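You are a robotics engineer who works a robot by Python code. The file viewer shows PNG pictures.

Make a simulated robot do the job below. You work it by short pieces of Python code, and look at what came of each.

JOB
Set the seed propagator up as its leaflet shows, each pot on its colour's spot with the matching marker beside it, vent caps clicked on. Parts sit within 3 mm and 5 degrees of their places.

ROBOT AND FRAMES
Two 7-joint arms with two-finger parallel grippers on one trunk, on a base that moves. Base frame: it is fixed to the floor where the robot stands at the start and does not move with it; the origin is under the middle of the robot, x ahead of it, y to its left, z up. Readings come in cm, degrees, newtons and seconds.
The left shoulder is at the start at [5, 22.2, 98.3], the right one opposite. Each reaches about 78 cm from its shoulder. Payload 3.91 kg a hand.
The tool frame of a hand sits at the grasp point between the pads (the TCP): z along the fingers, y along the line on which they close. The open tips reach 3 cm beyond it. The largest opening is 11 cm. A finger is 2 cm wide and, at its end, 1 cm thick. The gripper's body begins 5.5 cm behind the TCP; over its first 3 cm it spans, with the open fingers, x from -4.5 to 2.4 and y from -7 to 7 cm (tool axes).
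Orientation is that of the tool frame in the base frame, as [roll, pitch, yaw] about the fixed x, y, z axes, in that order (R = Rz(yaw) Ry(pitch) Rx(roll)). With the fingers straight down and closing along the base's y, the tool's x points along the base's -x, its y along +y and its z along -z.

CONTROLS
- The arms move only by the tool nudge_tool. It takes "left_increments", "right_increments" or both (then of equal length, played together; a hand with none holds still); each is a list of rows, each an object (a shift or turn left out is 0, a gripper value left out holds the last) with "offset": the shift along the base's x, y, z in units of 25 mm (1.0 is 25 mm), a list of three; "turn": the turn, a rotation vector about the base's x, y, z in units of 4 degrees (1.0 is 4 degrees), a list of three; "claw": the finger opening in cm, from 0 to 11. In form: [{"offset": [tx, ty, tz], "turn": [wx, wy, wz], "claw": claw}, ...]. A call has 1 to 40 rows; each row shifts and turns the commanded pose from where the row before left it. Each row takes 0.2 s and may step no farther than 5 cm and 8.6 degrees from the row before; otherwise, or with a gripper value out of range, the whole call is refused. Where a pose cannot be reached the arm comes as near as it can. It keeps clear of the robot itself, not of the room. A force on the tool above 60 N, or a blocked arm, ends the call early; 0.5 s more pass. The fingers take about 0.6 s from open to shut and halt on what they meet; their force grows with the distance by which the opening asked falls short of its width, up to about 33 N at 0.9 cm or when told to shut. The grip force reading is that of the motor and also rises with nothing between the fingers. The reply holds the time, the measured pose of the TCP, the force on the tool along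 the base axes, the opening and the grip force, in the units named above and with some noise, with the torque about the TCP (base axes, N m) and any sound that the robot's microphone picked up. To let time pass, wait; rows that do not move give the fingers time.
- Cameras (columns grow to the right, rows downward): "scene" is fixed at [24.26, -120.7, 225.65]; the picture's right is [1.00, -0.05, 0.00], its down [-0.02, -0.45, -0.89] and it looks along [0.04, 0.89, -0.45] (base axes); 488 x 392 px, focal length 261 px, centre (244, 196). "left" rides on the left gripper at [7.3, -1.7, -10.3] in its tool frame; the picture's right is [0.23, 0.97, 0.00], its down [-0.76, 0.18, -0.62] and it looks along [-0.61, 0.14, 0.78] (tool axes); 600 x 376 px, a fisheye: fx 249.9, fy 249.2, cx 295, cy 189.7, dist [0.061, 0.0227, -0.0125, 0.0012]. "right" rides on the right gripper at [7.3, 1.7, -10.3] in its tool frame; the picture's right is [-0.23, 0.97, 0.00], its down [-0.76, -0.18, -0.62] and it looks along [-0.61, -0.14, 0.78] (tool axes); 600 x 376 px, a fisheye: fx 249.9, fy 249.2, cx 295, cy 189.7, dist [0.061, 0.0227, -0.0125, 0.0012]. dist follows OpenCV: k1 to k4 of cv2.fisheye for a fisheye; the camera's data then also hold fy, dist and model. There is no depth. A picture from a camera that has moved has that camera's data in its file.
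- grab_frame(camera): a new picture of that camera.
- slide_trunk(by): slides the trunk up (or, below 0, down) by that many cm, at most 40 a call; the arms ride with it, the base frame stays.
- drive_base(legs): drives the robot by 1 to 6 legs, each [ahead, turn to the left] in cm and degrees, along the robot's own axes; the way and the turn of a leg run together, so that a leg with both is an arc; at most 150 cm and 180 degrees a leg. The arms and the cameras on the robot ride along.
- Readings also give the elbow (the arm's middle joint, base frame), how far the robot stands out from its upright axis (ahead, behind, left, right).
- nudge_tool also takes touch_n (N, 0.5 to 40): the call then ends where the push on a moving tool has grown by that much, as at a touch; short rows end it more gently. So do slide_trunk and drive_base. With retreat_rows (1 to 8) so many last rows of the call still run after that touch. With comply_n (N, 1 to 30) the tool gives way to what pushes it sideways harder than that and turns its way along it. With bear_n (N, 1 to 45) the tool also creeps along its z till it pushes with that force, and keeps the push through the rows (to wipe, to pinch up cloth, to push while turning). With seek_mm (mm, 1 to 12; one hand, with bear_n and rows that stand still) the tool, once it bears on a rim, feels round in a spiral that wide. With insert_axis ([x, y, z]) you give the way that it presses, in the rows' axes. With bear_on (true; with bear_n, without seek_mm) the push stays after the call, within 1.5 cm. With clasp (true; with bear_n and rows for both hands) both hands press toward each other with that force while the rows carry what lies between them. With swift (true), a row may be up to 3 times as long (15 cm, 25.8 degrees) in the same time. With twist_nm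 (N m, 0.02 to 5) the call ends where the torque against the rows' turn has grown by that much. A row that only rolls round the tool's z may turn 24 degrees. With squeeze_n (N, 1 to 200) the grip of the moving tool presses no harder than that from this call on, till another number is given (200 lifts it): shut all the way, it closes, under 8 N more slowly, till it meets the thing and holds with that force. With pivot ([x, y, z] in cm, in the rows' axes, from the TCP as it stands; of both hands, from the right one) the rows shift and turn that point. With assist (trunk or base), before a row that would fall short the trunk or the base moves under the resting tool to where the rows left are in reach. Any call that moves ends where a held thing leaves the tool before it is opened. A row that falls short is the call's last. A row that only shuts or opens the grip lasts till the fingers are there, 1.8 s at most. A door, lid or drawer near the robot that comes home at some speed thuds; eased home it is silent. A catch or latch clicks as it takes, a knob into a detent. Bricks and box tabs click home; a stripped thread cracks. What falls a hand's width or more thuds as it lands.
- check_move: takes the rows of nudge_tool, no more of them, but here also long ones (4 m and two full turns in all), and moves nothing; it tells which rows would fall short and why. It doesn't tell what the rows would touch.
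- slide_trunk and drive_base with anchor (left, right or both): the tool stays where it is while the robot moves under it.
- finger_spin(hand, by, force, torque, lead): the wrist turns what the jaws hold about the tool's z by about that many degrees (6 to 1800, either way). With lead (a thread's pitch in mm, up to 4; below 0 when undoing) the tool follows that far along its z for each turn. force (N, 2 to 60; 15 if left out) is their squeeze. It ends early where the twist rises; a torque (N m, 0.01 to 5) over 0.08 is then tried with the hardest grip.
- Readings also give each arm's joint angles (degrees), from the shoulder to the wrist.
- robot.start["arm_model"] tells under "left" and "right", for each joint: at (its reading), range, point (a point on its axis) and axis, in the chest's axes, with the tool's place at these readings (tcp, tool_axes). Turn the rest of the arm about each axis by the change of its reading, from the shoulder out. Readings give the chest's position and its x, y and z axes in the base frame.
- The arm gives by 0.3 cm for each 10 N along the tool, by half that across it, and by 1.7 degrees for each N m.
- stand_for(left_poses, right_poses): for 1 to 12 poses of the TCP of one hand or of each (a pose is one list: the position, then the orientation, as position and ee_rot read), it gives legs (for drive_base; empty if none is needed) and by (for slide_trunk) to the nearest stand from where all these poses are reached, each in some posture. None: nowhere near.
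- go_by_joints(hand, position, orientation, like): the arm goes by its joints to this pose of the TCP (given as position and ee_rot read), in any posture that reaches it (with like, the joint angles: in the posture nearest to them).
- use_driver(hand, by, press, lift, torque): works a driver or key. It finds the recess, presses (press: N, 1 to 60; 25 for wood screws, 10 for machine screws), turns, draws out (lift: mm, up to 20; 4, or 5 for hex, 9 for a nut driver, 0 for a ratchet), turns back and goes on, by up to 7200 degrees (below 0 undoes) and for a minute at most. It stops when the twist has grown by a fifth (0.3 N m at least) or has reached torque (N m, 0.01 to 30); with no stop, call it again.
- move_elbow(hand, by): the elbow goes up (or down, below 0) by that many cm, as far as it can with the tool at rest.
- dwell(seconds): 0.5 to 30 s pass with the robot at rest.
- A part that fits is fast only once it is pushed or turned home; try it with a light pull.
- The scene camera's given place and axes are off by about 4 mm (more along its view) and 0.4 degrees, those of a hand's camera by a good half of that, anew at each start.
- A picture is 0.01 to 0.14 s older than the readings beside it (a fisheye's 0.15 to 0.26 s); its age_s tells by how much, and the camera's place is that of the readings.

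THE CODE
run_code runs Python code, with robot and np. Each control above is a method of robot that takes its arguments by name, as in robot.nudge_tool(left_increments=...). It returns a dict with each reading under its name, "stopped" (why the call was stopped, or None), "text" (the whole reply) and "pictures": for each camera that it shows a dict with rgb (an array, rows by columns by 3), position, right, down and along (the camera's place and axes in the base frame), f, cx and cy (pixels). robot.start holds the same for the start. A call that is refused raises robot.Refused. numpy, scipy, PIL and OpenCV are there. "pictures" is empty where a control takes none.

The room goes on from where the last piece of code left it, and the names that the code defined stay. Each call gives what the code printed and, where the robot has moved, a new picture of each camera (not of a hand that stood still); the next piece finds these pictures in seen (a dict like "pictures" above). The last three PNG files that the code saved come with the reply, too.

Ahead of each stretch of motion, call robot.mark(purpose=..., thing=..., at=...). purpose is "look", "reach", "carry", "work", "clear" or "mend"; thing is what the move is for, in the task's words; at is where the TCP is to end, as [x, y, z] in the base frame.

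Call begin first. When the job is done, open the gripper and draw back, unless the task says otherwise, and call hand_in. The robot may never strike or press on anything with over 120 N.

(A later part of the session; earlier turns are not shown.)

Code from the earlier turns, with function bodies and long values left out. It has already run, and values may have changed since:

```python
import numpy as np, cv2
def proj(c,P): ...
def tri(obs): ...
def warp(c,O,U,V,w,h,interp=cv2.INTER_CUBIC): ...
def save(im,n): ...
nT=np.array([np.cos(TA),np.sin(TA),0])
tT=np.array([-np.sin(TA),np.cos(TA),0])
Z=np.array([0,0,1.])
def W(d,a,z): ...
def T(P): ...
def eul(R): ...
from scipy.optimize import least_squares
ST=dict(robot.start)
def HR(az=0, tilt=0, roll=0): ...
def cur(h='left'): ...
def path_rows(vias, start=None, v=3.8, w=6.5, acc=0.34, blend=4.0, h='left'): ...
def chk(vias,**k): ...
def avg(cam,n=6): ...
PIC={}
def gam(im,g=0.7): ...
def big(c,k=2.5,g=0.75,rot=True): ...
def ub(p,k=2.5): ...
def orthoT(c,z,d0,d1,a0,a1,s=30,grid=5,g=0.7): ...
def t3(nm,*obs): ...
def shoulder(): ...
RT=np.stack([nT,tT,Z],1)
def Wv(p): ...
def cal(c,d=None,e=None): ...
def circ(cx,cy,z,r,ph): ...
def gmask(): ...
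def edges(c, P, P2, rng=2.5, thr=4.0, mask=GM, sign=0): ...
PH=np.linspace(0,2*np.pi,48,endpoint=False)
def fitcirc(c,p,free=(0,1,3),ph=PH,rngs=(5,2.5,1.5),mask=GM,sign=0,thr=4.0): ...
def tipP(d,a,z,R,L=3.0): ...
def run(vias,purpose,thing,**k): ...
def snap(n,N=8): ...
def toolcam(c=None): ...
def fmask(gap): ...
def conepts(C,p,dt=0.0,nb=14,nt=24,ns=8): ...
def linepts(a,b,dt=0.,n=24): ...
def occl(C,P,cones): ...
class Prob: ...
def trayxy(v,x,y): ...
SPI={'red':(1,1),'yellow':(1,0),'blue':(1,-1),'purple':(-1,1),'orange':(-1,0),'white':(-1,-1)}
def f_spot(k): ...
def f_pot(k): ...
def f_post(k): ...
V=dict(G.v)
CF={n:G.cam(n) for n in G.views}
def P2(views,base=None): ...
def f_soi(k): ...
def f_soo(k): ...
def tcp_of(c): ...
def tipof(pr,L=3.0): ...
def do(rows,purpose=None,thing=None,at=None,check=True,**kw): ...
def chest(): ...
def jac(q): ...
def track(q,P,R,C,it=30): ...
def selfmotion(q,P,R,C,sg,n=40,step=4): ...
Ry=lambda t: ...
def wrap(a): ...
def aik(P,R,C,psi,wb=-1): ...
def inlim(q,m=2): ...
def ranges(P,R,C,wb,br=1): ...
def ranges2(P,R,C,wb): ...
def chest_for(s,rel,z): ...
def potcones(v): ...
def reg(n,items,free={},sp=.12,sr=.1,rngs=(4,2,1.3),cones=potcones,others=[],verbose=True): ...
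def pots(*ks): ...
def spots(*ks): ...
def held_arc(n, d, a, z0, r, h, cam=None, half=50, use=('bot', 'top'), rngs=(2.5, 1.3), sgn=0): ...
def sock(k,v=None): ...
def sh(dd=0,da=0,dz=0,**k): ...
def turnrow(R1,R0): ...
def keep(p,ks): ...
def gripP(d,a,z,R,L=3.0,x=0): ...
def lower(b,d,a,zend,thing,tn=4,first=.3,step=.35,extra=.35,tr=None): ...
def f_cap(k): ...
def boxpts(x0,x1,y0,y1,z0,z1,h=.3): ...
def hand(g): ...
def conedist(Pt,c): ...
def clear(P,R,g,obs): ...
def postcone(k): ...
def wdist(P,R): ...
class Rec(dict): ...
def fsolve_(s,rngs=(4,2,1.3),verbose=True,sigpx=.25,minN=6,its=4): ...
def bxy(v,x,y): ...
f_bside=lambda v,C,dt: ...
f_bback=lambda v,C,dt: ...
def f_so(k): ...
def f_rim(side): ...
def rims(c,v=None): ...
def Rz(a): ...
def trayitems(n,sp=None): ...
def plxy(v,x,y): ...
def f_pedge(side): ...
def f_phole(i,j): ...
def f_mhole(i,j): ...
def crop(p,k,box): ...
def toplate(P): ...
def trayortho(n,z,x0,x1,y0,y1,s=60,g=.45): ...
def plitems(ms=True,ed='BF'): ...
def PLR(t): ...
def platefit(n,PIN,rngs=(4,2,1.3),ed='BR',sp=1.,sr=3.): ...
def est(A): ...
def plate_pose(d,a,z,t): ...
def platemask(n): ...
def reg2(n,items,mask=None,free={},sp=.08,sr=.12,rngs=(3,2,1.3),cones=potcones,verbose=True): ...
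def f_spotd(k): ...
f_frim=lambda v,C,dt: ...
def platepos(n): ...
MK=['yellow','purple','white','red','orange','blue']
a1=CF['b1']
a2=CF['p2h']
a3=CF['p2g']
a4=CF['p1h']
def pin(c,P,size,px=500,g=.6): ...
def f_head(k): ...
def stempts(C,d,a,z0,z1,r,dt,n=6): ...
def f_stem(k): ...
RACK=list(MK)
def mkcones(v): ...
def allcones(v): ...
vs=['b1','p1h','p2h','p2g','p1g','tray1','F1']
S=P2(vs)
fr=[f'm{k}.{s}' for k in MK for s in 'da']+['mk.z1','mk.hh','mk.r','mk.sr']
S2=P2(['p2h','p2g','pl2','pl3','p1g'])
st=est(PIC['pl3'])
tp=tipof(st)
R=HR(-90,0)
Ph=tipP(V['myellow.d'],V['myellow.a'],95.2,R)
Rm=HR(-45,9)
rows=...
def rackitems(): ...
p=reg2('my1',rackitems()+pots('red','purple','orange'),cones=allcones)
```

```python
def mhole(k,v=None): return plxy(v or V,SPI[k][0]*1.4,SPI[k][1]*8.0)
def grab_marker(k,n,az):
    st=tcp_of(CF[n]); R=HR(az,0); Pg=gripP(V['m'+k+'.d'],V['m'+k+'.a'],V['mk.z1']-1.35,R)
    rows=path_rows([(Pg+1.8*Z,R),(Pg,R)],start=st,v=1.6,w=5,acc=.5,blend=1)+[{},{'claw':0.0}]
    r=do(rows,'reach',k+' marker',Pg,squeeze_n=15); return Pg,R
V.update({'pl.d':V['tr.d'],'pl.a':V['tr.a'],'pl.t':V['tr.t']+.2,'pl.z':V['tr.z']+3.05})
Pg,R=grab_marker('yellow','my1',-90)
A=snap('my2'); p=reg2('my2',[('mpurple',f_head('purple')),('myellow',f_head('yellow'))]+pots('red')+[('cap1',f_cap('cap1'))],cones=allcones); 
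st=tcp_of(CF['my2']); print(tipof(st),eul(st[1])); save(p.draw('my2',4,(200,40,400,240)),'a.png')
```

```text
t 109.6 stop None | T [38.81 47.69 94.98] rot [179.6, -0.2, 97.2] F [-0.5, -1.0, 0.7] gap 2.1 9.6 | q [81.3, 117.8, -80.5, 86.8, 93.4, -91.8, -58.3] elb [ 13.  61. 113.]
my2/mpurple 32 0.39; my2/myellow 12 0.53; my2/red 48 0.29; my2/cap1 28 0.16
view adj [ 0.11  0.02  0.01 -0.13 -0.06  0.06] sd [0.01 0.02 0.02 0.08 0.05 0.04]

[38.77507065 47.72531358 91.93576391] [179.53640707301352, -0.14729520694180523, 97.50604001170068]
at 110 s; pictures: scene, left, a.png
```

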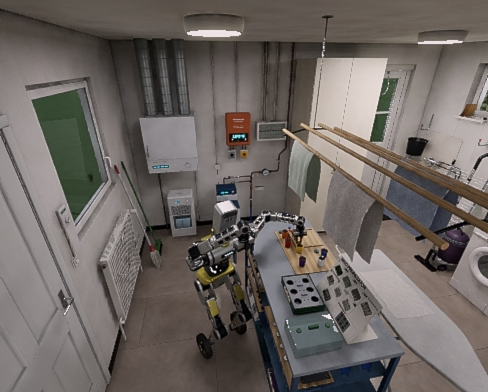

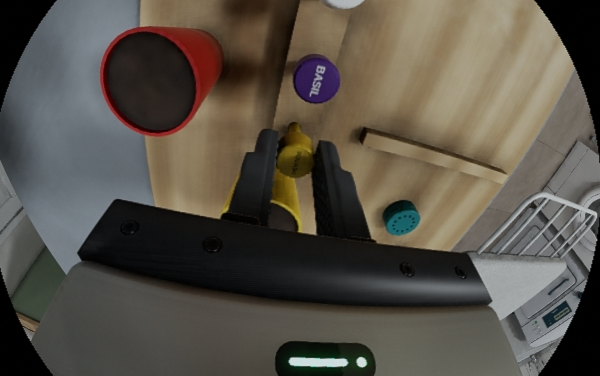

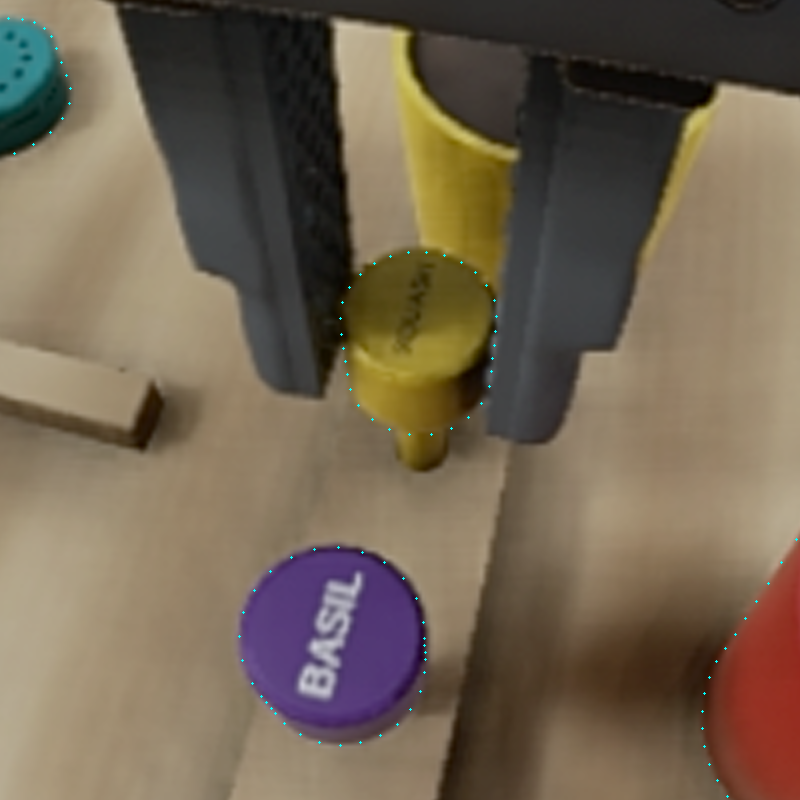

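```python
MKL=6.5
def carry_marker(k,st,az,inh=None):
    tp=tipof(st); d,a=mhole(k); R=HR(az+V['pl.t'],0)
    grip=V['mk.z1']-tp[2]; zt=V['pl.z']+.7+MKL-grip
    Ph=tipP(d,a,zt,R); zc=100.6
    rows=path_rows([(st[0]+3*Z,st[1]),(tipP(tp[0]-.3,tp[1]-.5,zc,st[1]),st[1]),(tipP(d+.3,a+1.5,zc,R),R),(Ph,R)],start=st,blend=2.4,acc=.3)
    if len(rows)<39: rows+=[{},{}]
    return do(rows,'carry',k+' marker',Ph)
r=carry_marker('yellow',st,-90); RACK.remove('yellow')
A=snap('my3',12); fr={'pl.d':(None,.1),'pl.a':(None,.1),'pl.t':(None,.3),'pl.z':(None,.2)}
p=reg2('my3',plitems(ed='')+rims(A),free=fr); save(p.draw('my3'),'a.png'); save(big(A,7,.6)[1300:2200,1700:2600],'b.png')
```

```text
t 113.9 stop None | T [24.81  0.41 99.39] rot [-180.0, 0.0, 96.3] F [0.4, -0.2, 0.5] gap 2.11 12.4 | q [93.7, 47.6, -79.8, 75.1, 89.2, -103.1, -1.1] elb [ 23.  28. 112.]
my3/h11 18 0.17; my3/h10 20 0.15; my3/h1-1 8 0.16; my3/h-11 10 0.34; my3/h-10 24 0.13; my3/h-1-1 18 0.09; my3/m11 12 0.31; my3/m10 9 0.37; my3/m-10 12 0.26; my3/rimB 16 0.15; my3/rimF 16 0.13
view adj [ 0.11  0.08 -0.08  0.02 -0.12 -0.03] sd [0.04 0.06 0.02 0.07 0.08 0.07]
pl.d=23.40(0.01), pl.a=0.30(0.06), pl.t=-1.06(0.08), pl.z=90.67(0.02)
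at 114 s; pictures: scene, left, a.png, b.png
```

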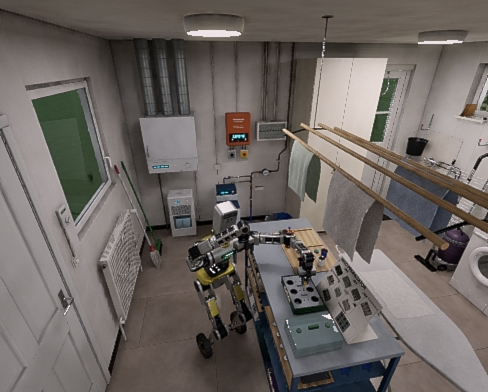

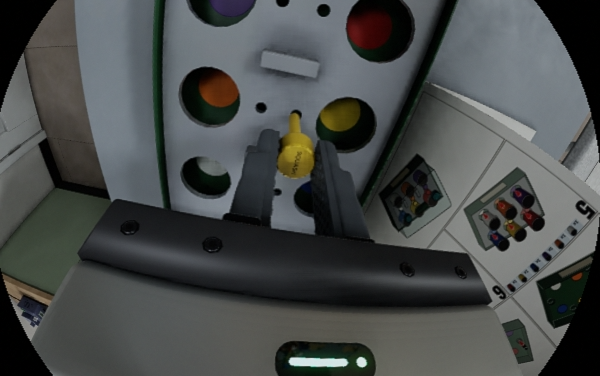

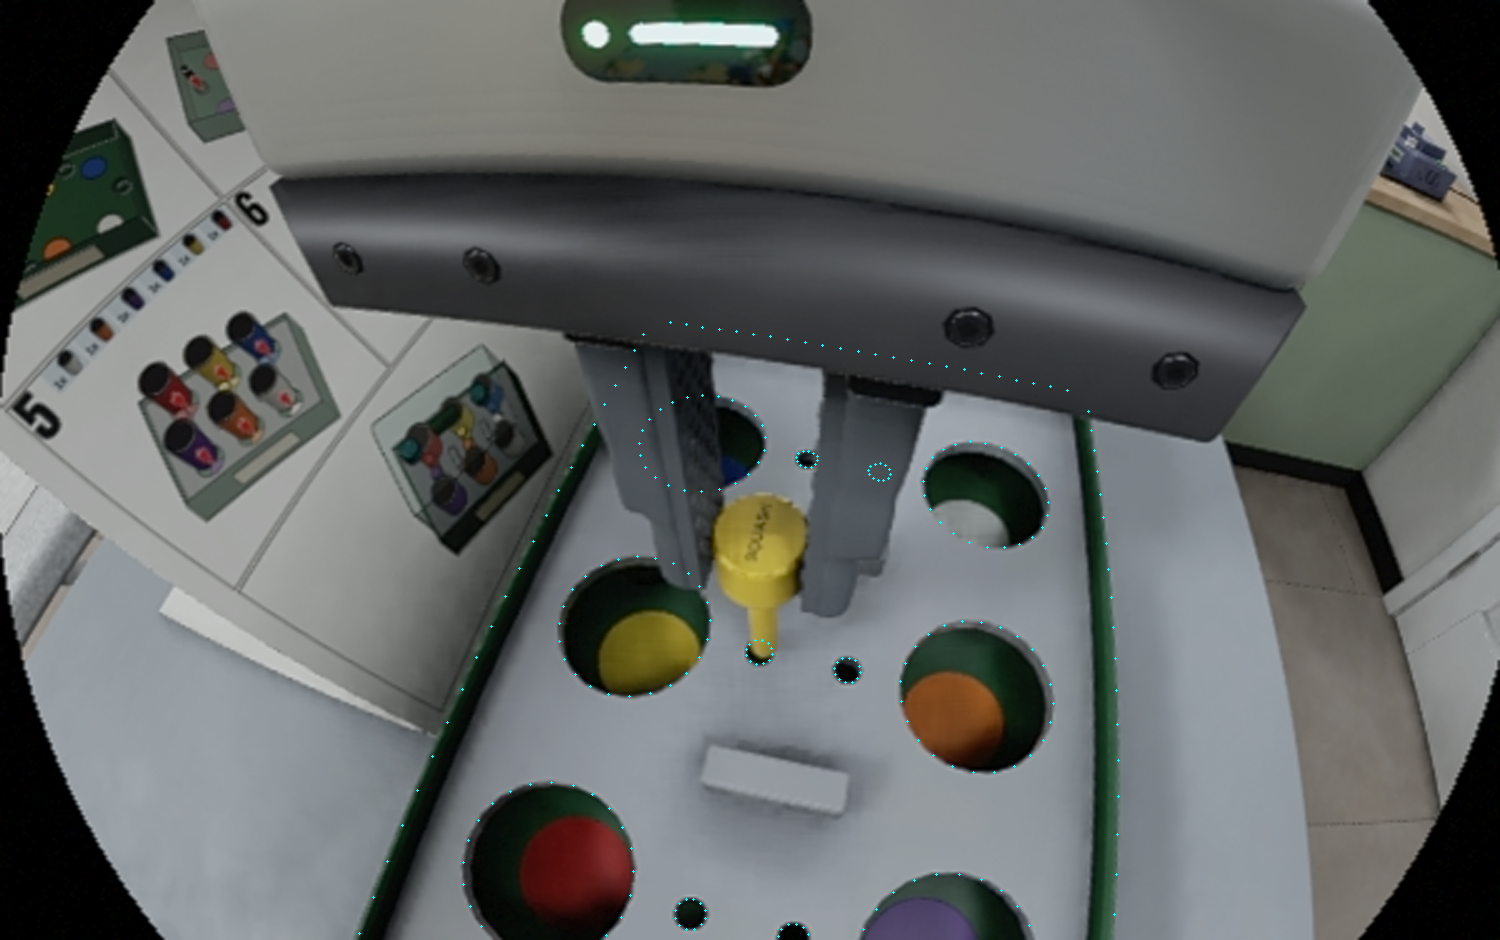

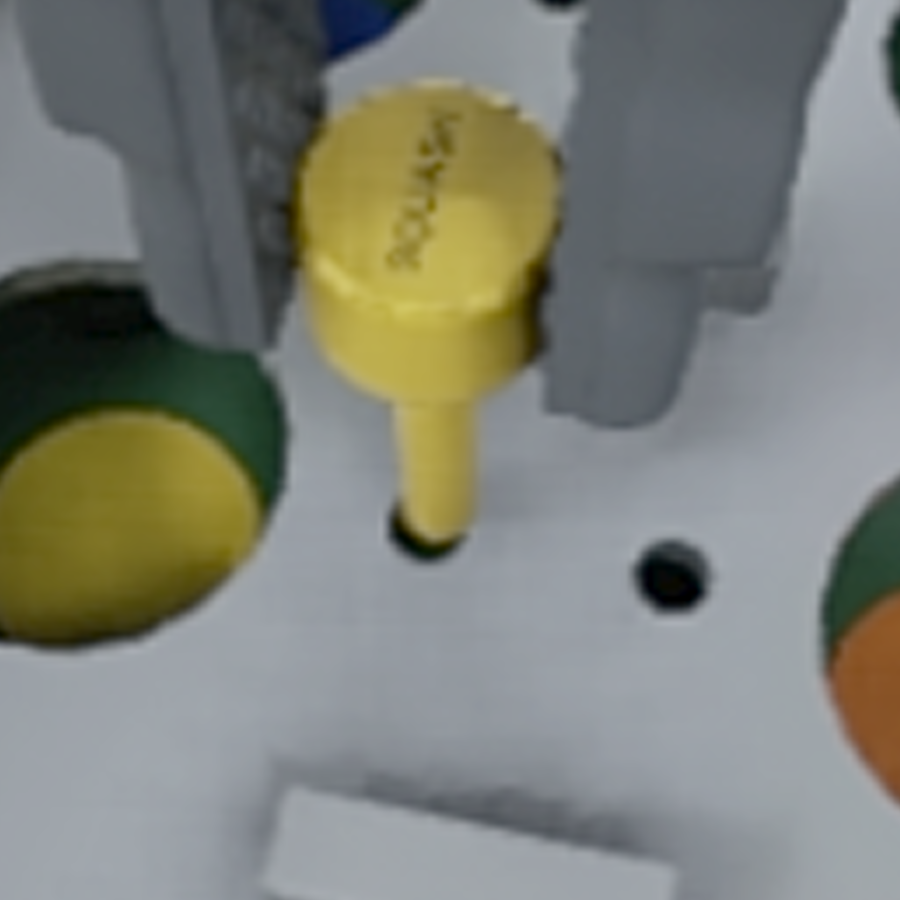

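```python
S=P2(['L1','B1','B2']); 
for k in 'FLR':
    S.par(f'ip{k}.d',sock(k)[0]);S.par(f'ip{k}.a',sock(k)[1]);S.par(f'ip{k}.z',89.95)
def f_ip(k): return lambda v,C,dt: conepts(C,(v[f'ip{k}.d'],v[f'ip{k}.a'],88.9,.78,v[f'ip{k}.z'],.7801),dt,1,14,4)[1:]
S.add('L1','F',f_ip('F'),thr=2)
for v in('B1','B2'): S.add(v,'L',f_ip('L'),thr=2); S.add(v,'R',f_ip('R'),thr=2)
for k in 'FLR':
    for s_ in 'da': S.sig[f'ip{k}.{s_}']=.04
S.solve((2.5,1.5,1.2)); S.show(); print([np.round(sock(k),2) for k in 'FLR'])
save(np.hstack([S.draw('B2',6,(100,0,190,90)),S.draw('B2',6,(510,100,600,190))]),'a.png')
p=reg2('my3',plitems(ed='')+[('s'+k,f_spotd(k),dict(thr=6)) for k in('red','orange','yellow','purple')],free=fr,rngs=(2,1.3,1.2),verbose=True)
# marker in the tool frame
def mkpts(x,L,dt,C):
    ax=np.array([np.tan(np.radians(x[3])),np.tan(np.radians(x[4])),1.]); ax/=np.linalg.norm(ax); top=np.array(x[:3])
    w=C-top; e1=w-ax*(w@ax); D=np.linalg.norm(e1); e1/=D; e2=np.cross(ax,e1)
    ring=lambda s,r,ph:(top+s*ax)[None]+r*(np.cos(ph)[:,None]*e1+np.sin(ph)[:,None]*e2)
    o=[ring(0,V['mk.r'],np.pi+np.linspace(-1.1,1.1,13)+dt)]
    ph=np.r_[np.linspace(-1.2,-.5,4),np.linspace(.5,1.2,4)]; o.append(ring(V['mk.hh'],V['mk.r'],ph+dt))
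    al=np.arccos(V['mk.sr']/D)
    for sg in(1,-1):
        s=np.linspace(3.4,L-.5,9)+dt; o.append(top+s[:,None]*ax+V['mk.sr']*(np.cos(al)*e1+sg*np.sin(al)*e2))
    o.append(ring(L,V['mk.sr']-.02,np.linspace(-1.0,1.0,9)+dt))
    return np.vstack(o),top+L*ax,ax
def mkfit(n,ztop,L=None,draw='b.png',thr=2.5):
    c=cal(toolcam(PIC[n])); c['_f']=PIC[n]['rgb'].astype(np.float32); C=c['position']; x=np.array([0,0,ztop,0,0,L or 6.3]); x0=x.copy()
    sg=np.array([.3,.1,.08,1.0,1.0,.02 if L else 1.])
    for rg in(3,2,1.3,1.3):
        e,nn,ok=edges(c,mkpts(x,x[5],0,C)[0],mkpts(x,x[5],.01,C)[0],rg,mask=None,thr=thr)
        def f(x):
            o=((proj(c,mkpts(x,x[5],0,C)[0])-e)*nn).sum(1)[ok]/.25; return np.r_[np.sign(o)*np.sqrt(np.log1p(o*o))*.7,(x-x0)/sg]
        s=least_squares(f,x); x=s.x
    P,tip,ax=mkpts(x,x[5],0,C); print('marker top',np.round(x[:3],2),'lean',np.round(x[3:5],2),'L',round(x[5],2),'tip',np.round(tip,2),ok.sum(),'sd',np.round(np.sqrt(np.diag(np.linalg.inv(s.jac.T@s.jac))),2))
    k=10; im=cv2.resize(gam(PIC[n]['rgb'][95:190,255:335],.6),None,fx=k,fy=k,interpolation=cv2.INTER_CUBIC)
    for q in proj(c,P): cv2.circle(im,(int((q[0]-255+.5)*k),int((q[1]-95+.5)*k)),2,(255,0,255),-1)
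    if draw: save(im[::-1,::-1].copy(),draw)
    return tip,ax
ztop=3-(V['mk.z1']-tipof(tcp_of(CF['my2']))[2]); print(ztop)
tip,ax=mkfit('my3',ztop)
st=tcp_of(CF['my3']); print('tip',T(st[0]+st[1]@tip),'hole',mhole('yellow',p.v),p.v['pl.z'],'axis',(st[1]@ax)@RT)
```

```text
L1/F 6 0.17; B1/L 21 0.31; B1/R 16 0.53; B2/L 17 0.26; B2/R 15 0.26
ipF.d=16.45(0.02), ipF.a=4.55(0.04), ipF.z=90.22(4.08), ipL.d=23.57(0.02), ipL.a=11.70(0.04), ipL.z=89.99(0.02), ipR.d=23.07(0.02), ipR.a=-10.91(0.03), ipR.z=89.90(0.03)
[array([16.42,  4.56]), array([23.59, 11.7 ]), array([ 23.07, -10.89])]
my3/h11 12 0.08; my3/h10 17 0.74; my3/h1-1 6 0.33; my3/h-10 15 0.34; my3/m11 6 0.65; my3/sred 28 0.05; my3/sorange 27 0.32; my3/syellow 31 0.07; my3/spurple 16 0.49
view adj [ 0.08  0.09 -0.09  0.14 -0.04  0.06] sd [0.04 0.04 0.02 0.09 0.09 0.06]
pl.d=23.47(0.01), pl.a=0.41(0.02), pl.t=-1.34(0.09), pl.z=90.35(0.03)
1.7111705959299144
marker top [-0.06 -0.02  1.69] lean [ 0.44 -0.82] L 6.42 tip [-0.01 -0.11  8.11] 46 sd [0.04 0.01 0.05 0.86 0.27 0.21]
tip [24.60618075  0.3270625  91.16367255] hole (np.float64(24.866997265109156), np.float64(0.381289116646892)) 90.35002545163282 axis [-0.01449946  0.00810244 -0.99986205]
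at 114 s; pictures: a.png, b.png
```

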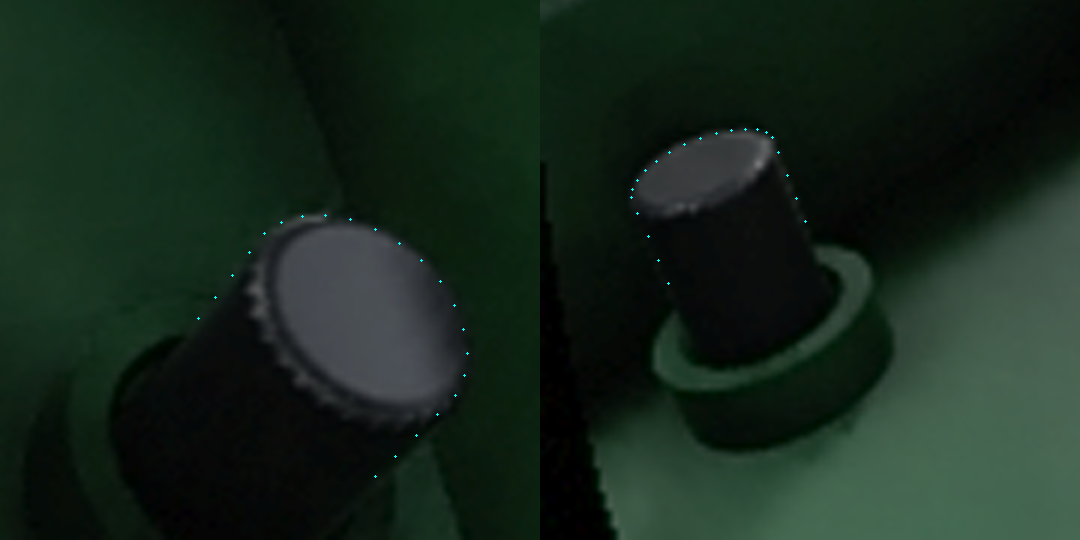

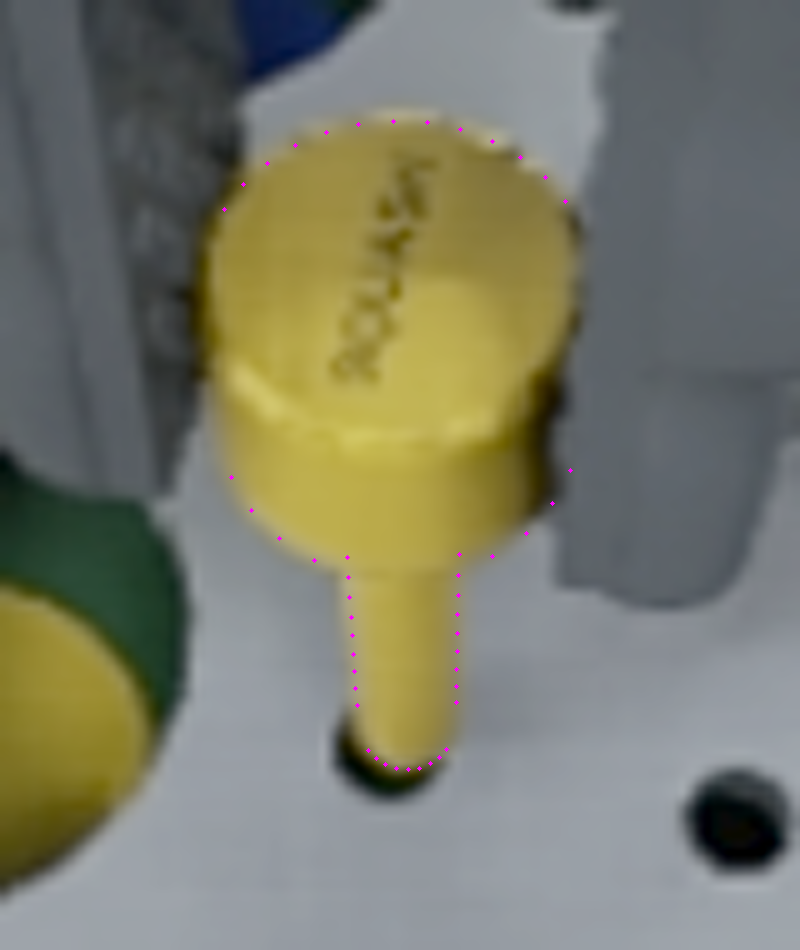

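```python
def holemask(n,v,c=None):
    c=c or cal(PIC[n]); k=4; m=np.zeros((376*k,600*k),np.uint8)
    for i in(1,-1):
        for j in(1,0,-1):
            h=[]
            for z in(0,-.55):
                a=np.zeros_like(m); cv2.fillPoly(a,[np.clip(np.round((proj(c,circ(*plxy(v,i*5.6,j*8),v['pl.z']+z,2.48,PH))+.5)*k),-5000,5000).astype(np.int32)],1); h.append(a)
            m|=h[0]&h[1]
    return cv2.erode(m,np.ones((17,17),np.uint8))[k//2::k,k//2::k]&fmask(PIC[n]['gap'])
_edges=edges
def masked(fn,mask,c):
    # push points outside the mask far off so they are dropped
    q=None
    def f(v,C,dt):
        P=fn(v,C,dt)
        if not hasattr(f,'ok'):
            u=np.round(proj(c,fn(v,C,0.))).astype(int); ins=(u[:,0]>=0)&(u[:,0]<600)&(u[:,1]>=0)&(u[:,1]<376); ok=ins.copy(); ok[ins]=mask[u[ins,1],u[ins,0]]>0; f.ok=ok if ok.sum()>1 else np.arange(len(ok))<2
        return P[f.ok]
    return f
V.update({'pl.d':23.40,'pl.a':.30,'pl.t':-1.06,'pl.z':90.67})
p=reg2('my3',plitems(ed='')+rims(A),free=fr,verbose=False); c=CF['my3']; HM=holemask('my3',p.v,c)
sp_=[('s'+k,masked(f_spotd(k),HM,c),dict(thr=6)) for k in SPI]
fr2={'pl.d':(None,.2),'pl.a':(None,.2),'pl.t':(None,.4),'pl.z':(None,.4)}
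p=reg2('my3',plitems(ed='')+sp_,free=fr2,rngs=(3,2,1.3,1.2)); save(p.draw('my3',4,(150,0,470,230)),'a.png')
st=tcp_of(CF['my3']); print('tip',T(st[0]+st[1]@tip),'hole',mhole('yellow',p.v),p.v['pl.z'],'axis',(st[1]@ax)@RT)
```

```text
view adj [ 0.11  0.04 -0.09 -0.01 -0.12  0.01] sd [0.04 0.06 0.02 0.07 0.09 0.08]
pl.d=23.39(0.01), pl.a=0.26(0.06), pl.t=-1.02(0.09), pl.z=90.67(0.02)
my3/h11 18 0.20; my3/h10 20 0.15; my3/h1-1 8 0.12; my3/h-11 10 0.33; my3/h-10 24 0.16; my3/h-1-1 18 0.09; my3/m11 12 0.33; my3/m10 9 0.36; my3/m-10 12 0.25; my3/sred 25 0.05; my3/syellow 25 0.11; my3/spurple 15 0.78; my3/sorange 24 0.14; my3/swhite 17 0.07
view adj [ 0.06  0.12 -0.11  0.1  -0.1  -0.03] sd [0.03 0.03 0.02 0.07 0.08 0.05]
pl.d=23.35(0.01), pl.a=0.37(0.01), pl.t=-1.07(0.06), pl.z=90.63(0.02)
tip [24.59594606  0.33812697 91.15716415] hole (np.float64(24.7509115547117), np.float64(0.34555100609072087)) 90.62772629542378 axis [-0.01356055  0.00725511 -0.99988173]
at 114 s; pictures: a.png
```

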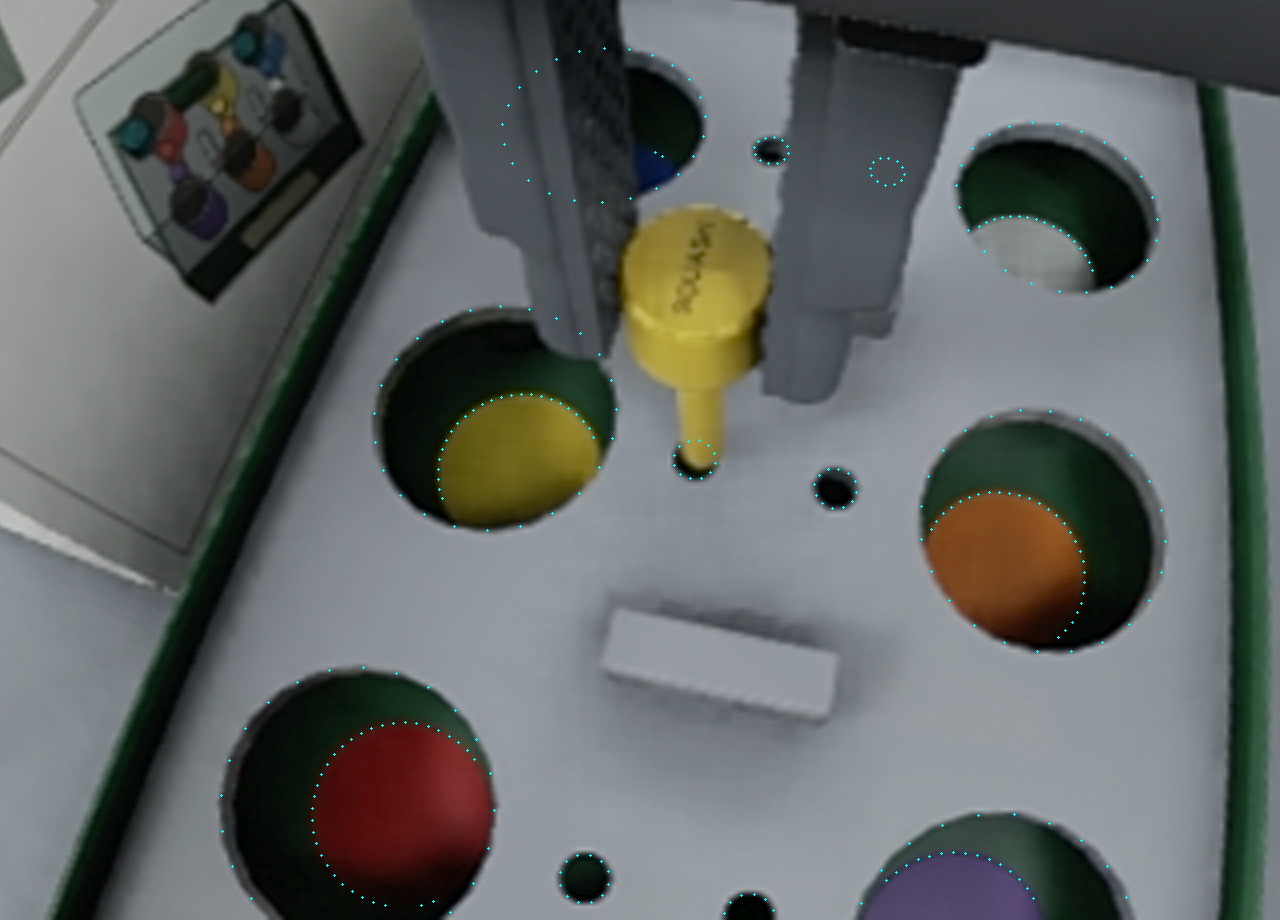

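```python
keep(p,fr2); MKL=6.45
def insert_marker(k,n,tip,v=None):
    st=tcp_of(CF[n]); b=T(st[0]+st[1]@tip); d,a=mhole(k,v); zt=V['pl.z']
    rows=[sh(d-b[0],a-b[1],-.05),sh(dz=-.15)]; left=b[2]-.2
    n1=3; s=(left-(zt-.35))/n1; rows+=[sh(dz=-s)]*n1
    n2=6; s=(zt-.35-(V['tr.z']-.3))/n2; rows+=[sh(dz=-s)]*n2
    at=st[0]+(d-b[0])*nT+(a-b[1])*tT+(V['tr.z']-b[2])*Z
    r=do(rows,'carry',k+' marker',at,touch_n=3)
    c=cur(); print('tip now',np.round(T(c[0]+c[1]@tip),2),'hole',np.round([d,a],2)); return r
r=insert_marker('yellow','my3',tip)
A=snap('my4'); save(big(A,5,.6)[700:1700,1000:2100],'a.png')
```

```text
t 116.9 stop stopped in row 11 (left hand): the force on the tool changed by as much as was asked; the commanded pose now lies on the row's line, as far along as the tool got | T [24.92  0.4  95.66] rot [-180.0, 0.0, 96.3] F [-0.3, 0.1, 0.2] gap 2.11 12.5 | q [90.6, 48.8, -82.3, 76.5, 88.6, -97.9, -0.9] elb [ 23.  29. 111.]
["stopped in row 11 (left hand): the force on the tool changed by as much as was asked; the commanded pose now lies on the row's line, as far along as the tool got"]
tip now [24.8   0.39 87.55] hole [24.75  0.35]
at 117 s; pictures: scene, left, a.png
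```

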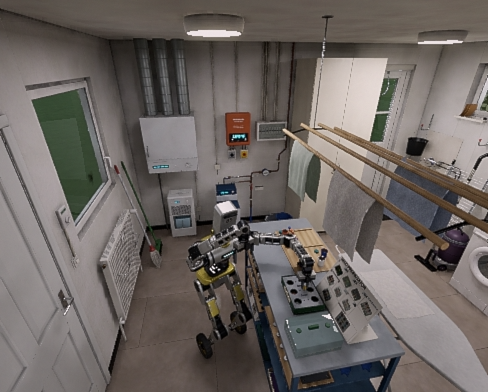

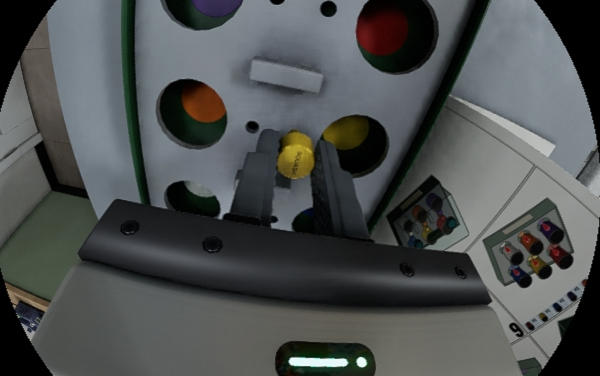

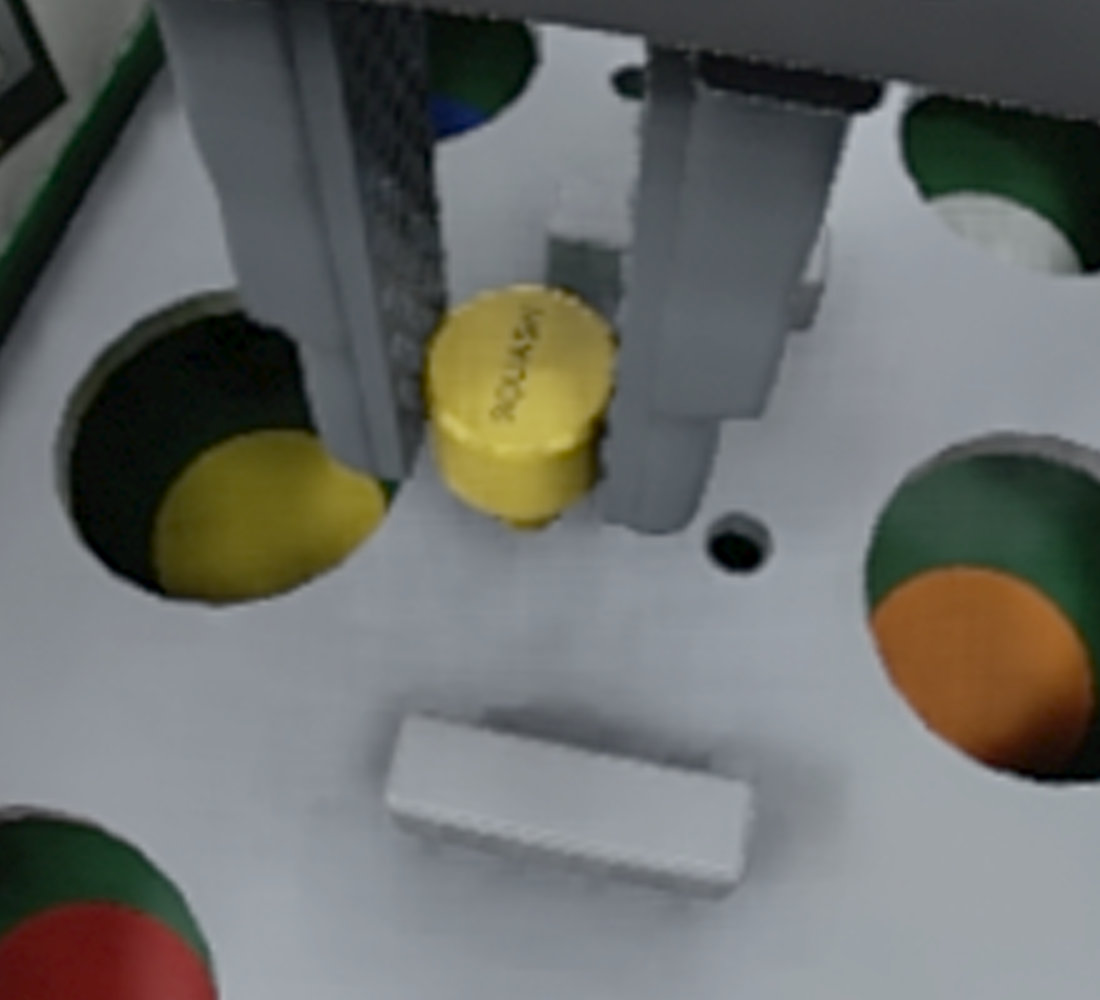

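```python
def to_marker(k,prev,az=0,n0=None):
    st=est(PIC[n0]); tp=tipof(st); R=HR(az,0); Ph=tipP(V['m'+k+'.d'],V['m'+k+'.a'],95.0,R)
    rows=path_rows([(tipP(tp[0],tp[1],98,st[1]),st[1]),(Ph+3*Z-2*tT-.5*nT,R),(Ph,R)],start=st,blend=3)+[{}]
    c=robot.check_move(left_increments=rows)['text']
    if 'every row' not in c: print(c); return None
    do([{'claw':3.1}],'clear',prev,st[0]); r=do(rows,'reach',k+' marker',Ph)
    n='m%s1'%k; A=snap(n); fr={'m'+k+'.d':(None,.15),'m'+k+'.a':(None,.15)}
    p=reg2(n,rackitems()+pots('red','yellow','orange'),cones=allcones,free=fr); keep(p,fr); save(p.draw(n,2),'a.png')
    st=tcp_of(CF[n]); print(np.round(tipof(st),2),np.round(eul(st[1]),2),'reading',np.round(tipof(cur()),2)); return p
p=to_marker('red','yellow marker',0,'my4')
```

```text
t 117.5 stop None | T [24.91  0.39 95.66] rot [-180.0, 0.0, 96.3] F [0.9, -0.4, -0.1] gap 3.09 0.1 | q [90.6, 48.8, -82.3, 76.5, 88.6, -97.9, -0.9] elb [ 23.  29. 111.]
t 122.2 stop None | T [38.73 61.04 98.2 ] rot [-179.7, -0.3, -172.6] F [-0.6, -0.4, 0.3] gap 3.09 0.1 | q [76.6, 124.8, -75.6, 69.0, 96.2, -96.1, 7.7] elb [ 10.  63. 114.]
mred1/mpurple 32 0.31; mred1/mwhite 27 0.34; mred1/mred 32 0.16; mred1/morange 21 0.62; mred1/mblue 31 0.11; mred1/red 23 0.51; mred1/yellow 44 0.38; mred1/orange 41 0.40
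view adj [ 0.08  0.1   0.02 -0.11 -0.   -0.22] sd [0.02 0.02 0.01 0.04 0.08 0.03]
mred.d=38.70(0.01), mred.a=61.24(0.01)
[38.69 60.99 95.14] [-179.78   -0.34 -172.74] reading [38.71 61.02 95.2 ]
at 122 s; pictures: scene, left, a.png
```

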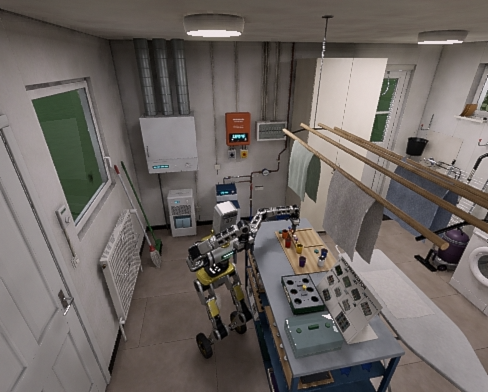

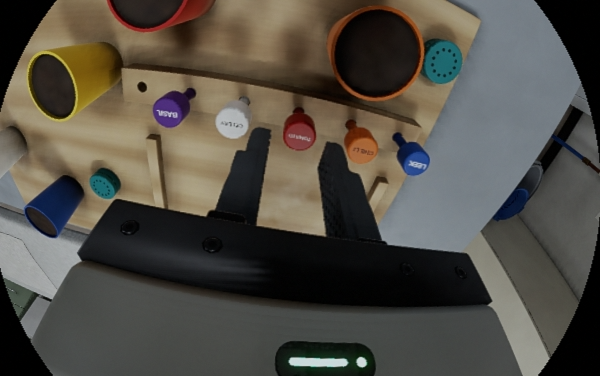

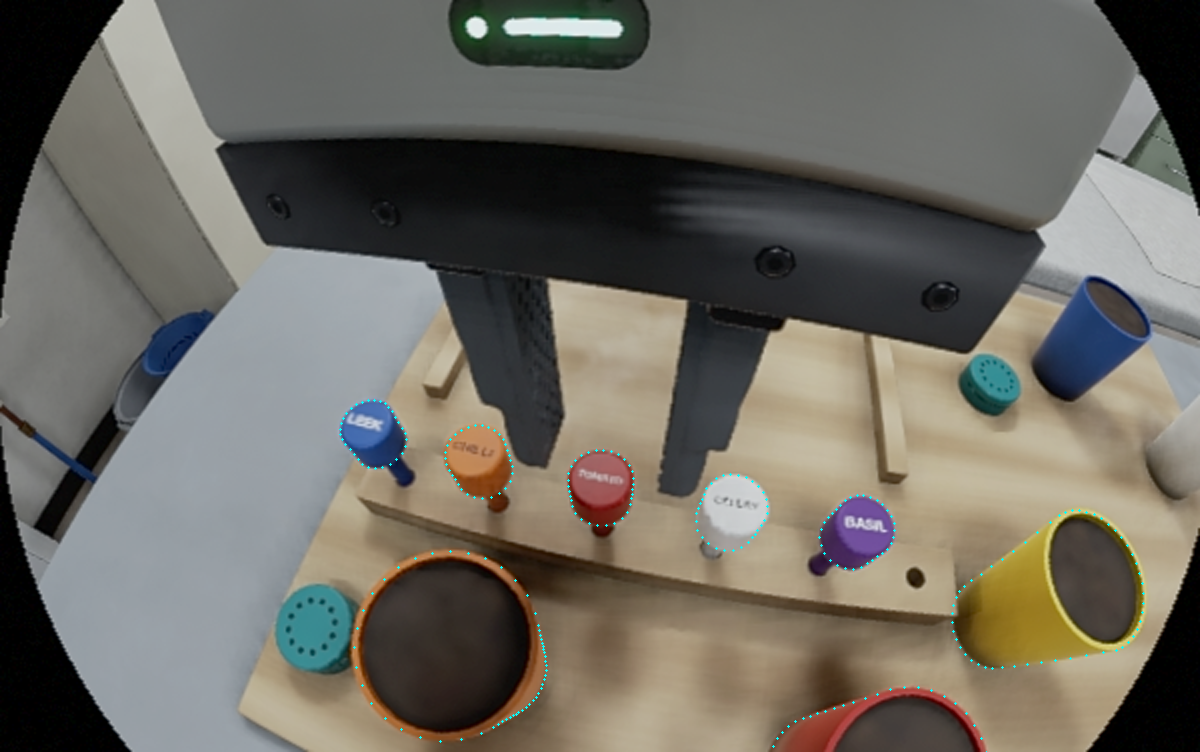

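```python
PLACED=[]
def pmcones(v): return {'p'+k:(*mhole(k,v),92.3,1.1,93.97,1.1) for k in PLACED}
def take_marker(k,az=0):
    Pg,R=grab_marker(k,'m%s1'%k,az)
    if not 1.9<ST['left_finger_gap']<2.35: print('GAP?'); return None
    n='m%s2'%k; A=snap(n); RACK.remove(k)
    p=reg2(n,rackitems()+pots('red','yellow','orange'),cones=allcones,verbose=False)
    st=tcp_of(CF[n]); zs=[tipof(st)[2],tipof(cur())[2],tipof((Pg,R))[2]]; print('tips z',np.round(zs,2))
    ztop=3-(V['mk.z1']-np.average(zs,weights=[2,1,1]))
    r=carry_marker(k,st,az)
    if r is None or r['stopped']: return None
    n='m%s3'%k; A=snap(n,12)
    p=reg2(n,plitems(ed='')+rims(A),cones=pmcones,rngs=(2.5,1.5,1.2),sp=.1); save(p.draw(n,2),'a.png')
    tip,ax=mkfit(n,ztop,MKL); st=tcp_of(CF[n])
    print('tip',np.round(T(st[0]+st[1]@tip),2),'hole',np.round(mhole(k),2),'axis',np.round((st[1]@ax)@RT,3)); return tip
PLACED.append('yellow')
tip=take_marker('red')
```

```text
t 124.4 stop None | T [38.74 61.24 94.88] rot [179.8, 0.2, -172.1] F [-0.5, -0.1, 0.4] gap 2.09 12.8 | q [79.7, 125.5, -82.6, 70.9, 95.7, -90.8, 8.5] elb [ 10.  63. 113.]
view adj [-0.07  0.12 -0.04 -0.07  0.06 -0.15] sd [0.02 0.02 0.01 0.05 0.09 0.03]

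tips z [91.71 91.88 91.87]
t 129.2 stop None | T [24.86  8.31 99.29] rot [179.9, 0.1, -173.5] F [0.2, -0.3, 0.1] gap 2.09 13.0 | q [87.4, 62.5, -71.8, 93.3, 89.6, -106.0, 91.9] elb [ 24.  36. 110.]
mred3/h10 20 0.15; mred3/h1-1 24 0.18; mred3/h-11 17 0.12; mred3/h-10 12 0.11; mred3/h-1-1 11 0.11; mred3/m11 8 0.42; mred3/m1-1 12 0.22; mred3/m-11 12 0.38; mred3/m-10 12 0.29; mred3/m-1-1 12 0.23; mred3/rimB 18 0.38; mred3/rimL 17 0.83; mred3/rimR 16 0.16
view adj [-0.02  0.08  0.03  0.01 -0.01  0.05] sd [0.02 0.02 0.02 0.06 0.07 0.04]

marker top [-0.05 -0.02  1.49] lean [ 2.34 -1.01] L 6.45 tip [ 0.21 -0.13  7.94] 44 sd [0.04 0.02 0.06 0.28 0.23 0.02]
tip [24.6   8.2  91.27] hole [24.9   8.34] axis [-0.039 -0.015 -0.999]
at 129 s; pictures: scene, left, a.png, b.png
```

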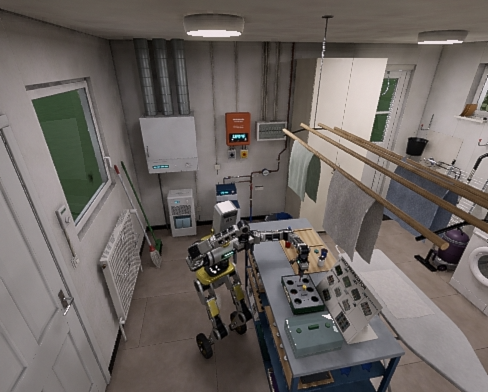

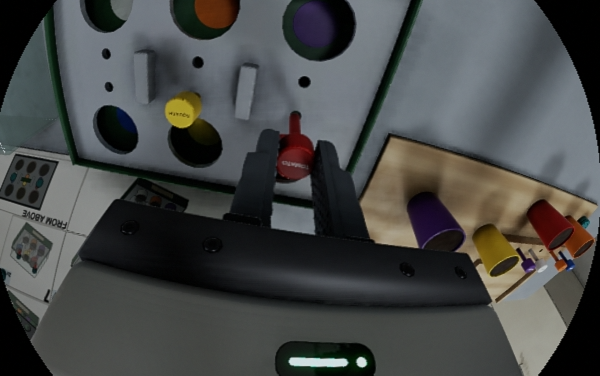

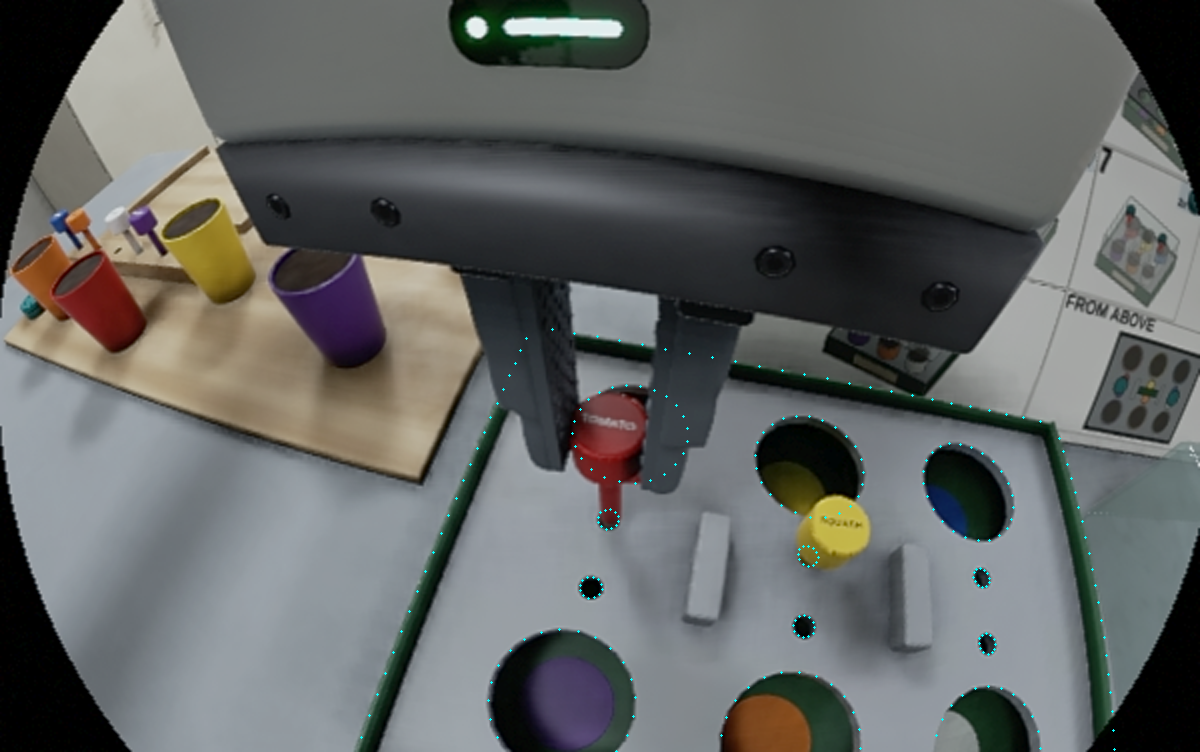

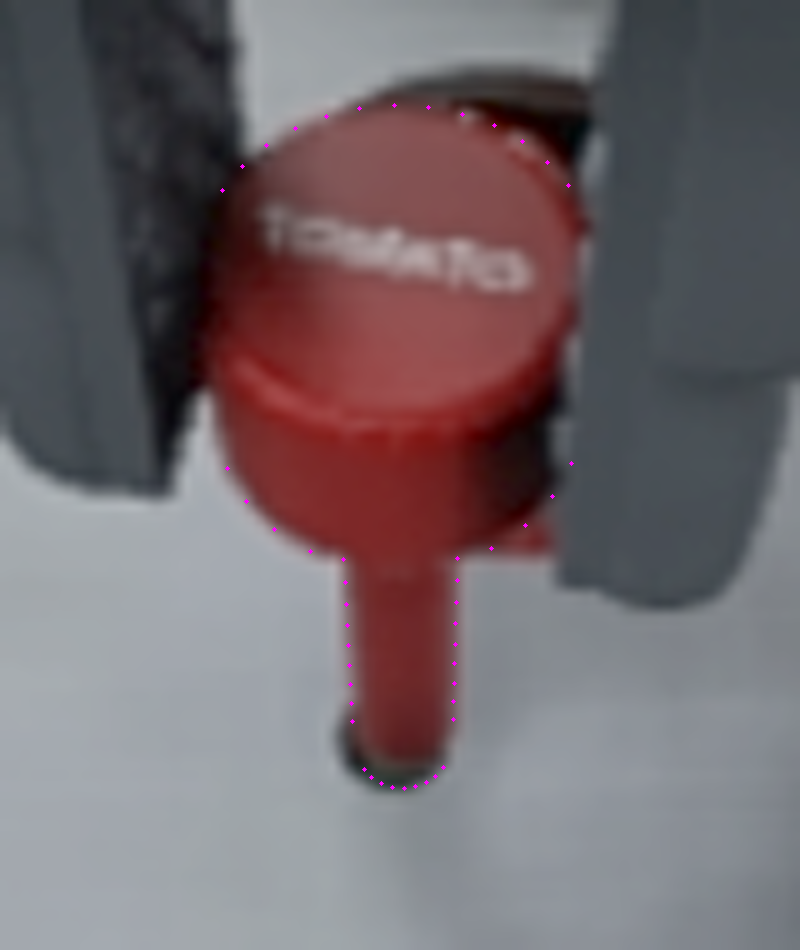

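```python
def mkfit(n,ztop,L=None,draw='b.png',thr=2.0,chroma=True):
    c=cal(toolcam(PIC[n])); f=PIC[n]['rgb'].astype(np.float32)
    if chroma:
        q=np.round(proj(c,np.array([.3,-.05,ztop+5.]))).astype(int); col=f[q[1]-1:q[1]+2,q[0]-1:q[0]+2].mean((0,1)); col-=col.mean(); col/=np.linalg.norm(col)
        f=np.repeat((f@col)[...,None],3,-1)
    c['_f']=f; C=c['position']; x=np.array([0,0,ztop,0,-.8,L or 6.3]); x0=x.copy()
    sg=np.array([.3,.1,.08,1.0,1.0,.02 if L else 1.])
    for rg in(3,2,1.3,1.3):
        e,nn,ok=edges(c,mkpts(x,x[5],0,C)[0],mkpts(x,x[5],.01,C)[0],rg,mask=None,thr=thr)
        def f(x):
            o=((proj(c,mkpts(x,x[5],0,C)[0])-e)*nn).sum(1)[ok]/.25; return np.r_[np.sign(o)*np.sqrt(np.log1p(o*o))*.7,(x-x0)/sg]
        s=least_squares(f,x); x=s.x
    P,tip,ax=mkpts(x,x[5],0,C); print('marker top',np.round(x[:3],2),'lean',np.round(x[3:5],2),'L',round(x[5],2),'tip',np.round(tip,2),ok.sum())
    k=10; im=cv2.resize(gam(PIC[n]['rgb'][95:190,255:335],.6),None,fx=k,fy=k,interpolation=cv2.INTER_CUBIC)
    for q in proj(c,P): cv2.circle(im,(int((q[0]-255+.5)*k),int((q[1]-95+.5)*k)),2,(0,255,255),-1)
    if draw: save(im[::-1,::-1].copy(),draw)
    return tip,ax
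mkfit('my3',1.71,MKL,None)
tip,ax=mkfit('mred3',1.57,MKL); st=tcp_of(CF['mred3'])
print('tip',np.round(T(st[0]+st[1]@tip),2),'hole',np.round(mhole('red'),2),'axis',np.round((st[1]@ax)@RT,3))
```

```text
marker top [-0.06 -0.01  1.64] lean [ 0.37 -0.84] L 6.45 tip [-0.02 -0.11  8.09] 45
marker top [-0.04 -0.03  1.49] lean [ 0.53 -0.56] L 6.45 tip [ 0.02 -0.1   7.94] 45
tip [24.79  8.23 91.26] hole [24.9   8.34] axis [-0.007 -0.008 -1.   ]
at 129 s; pictures: b.png
```

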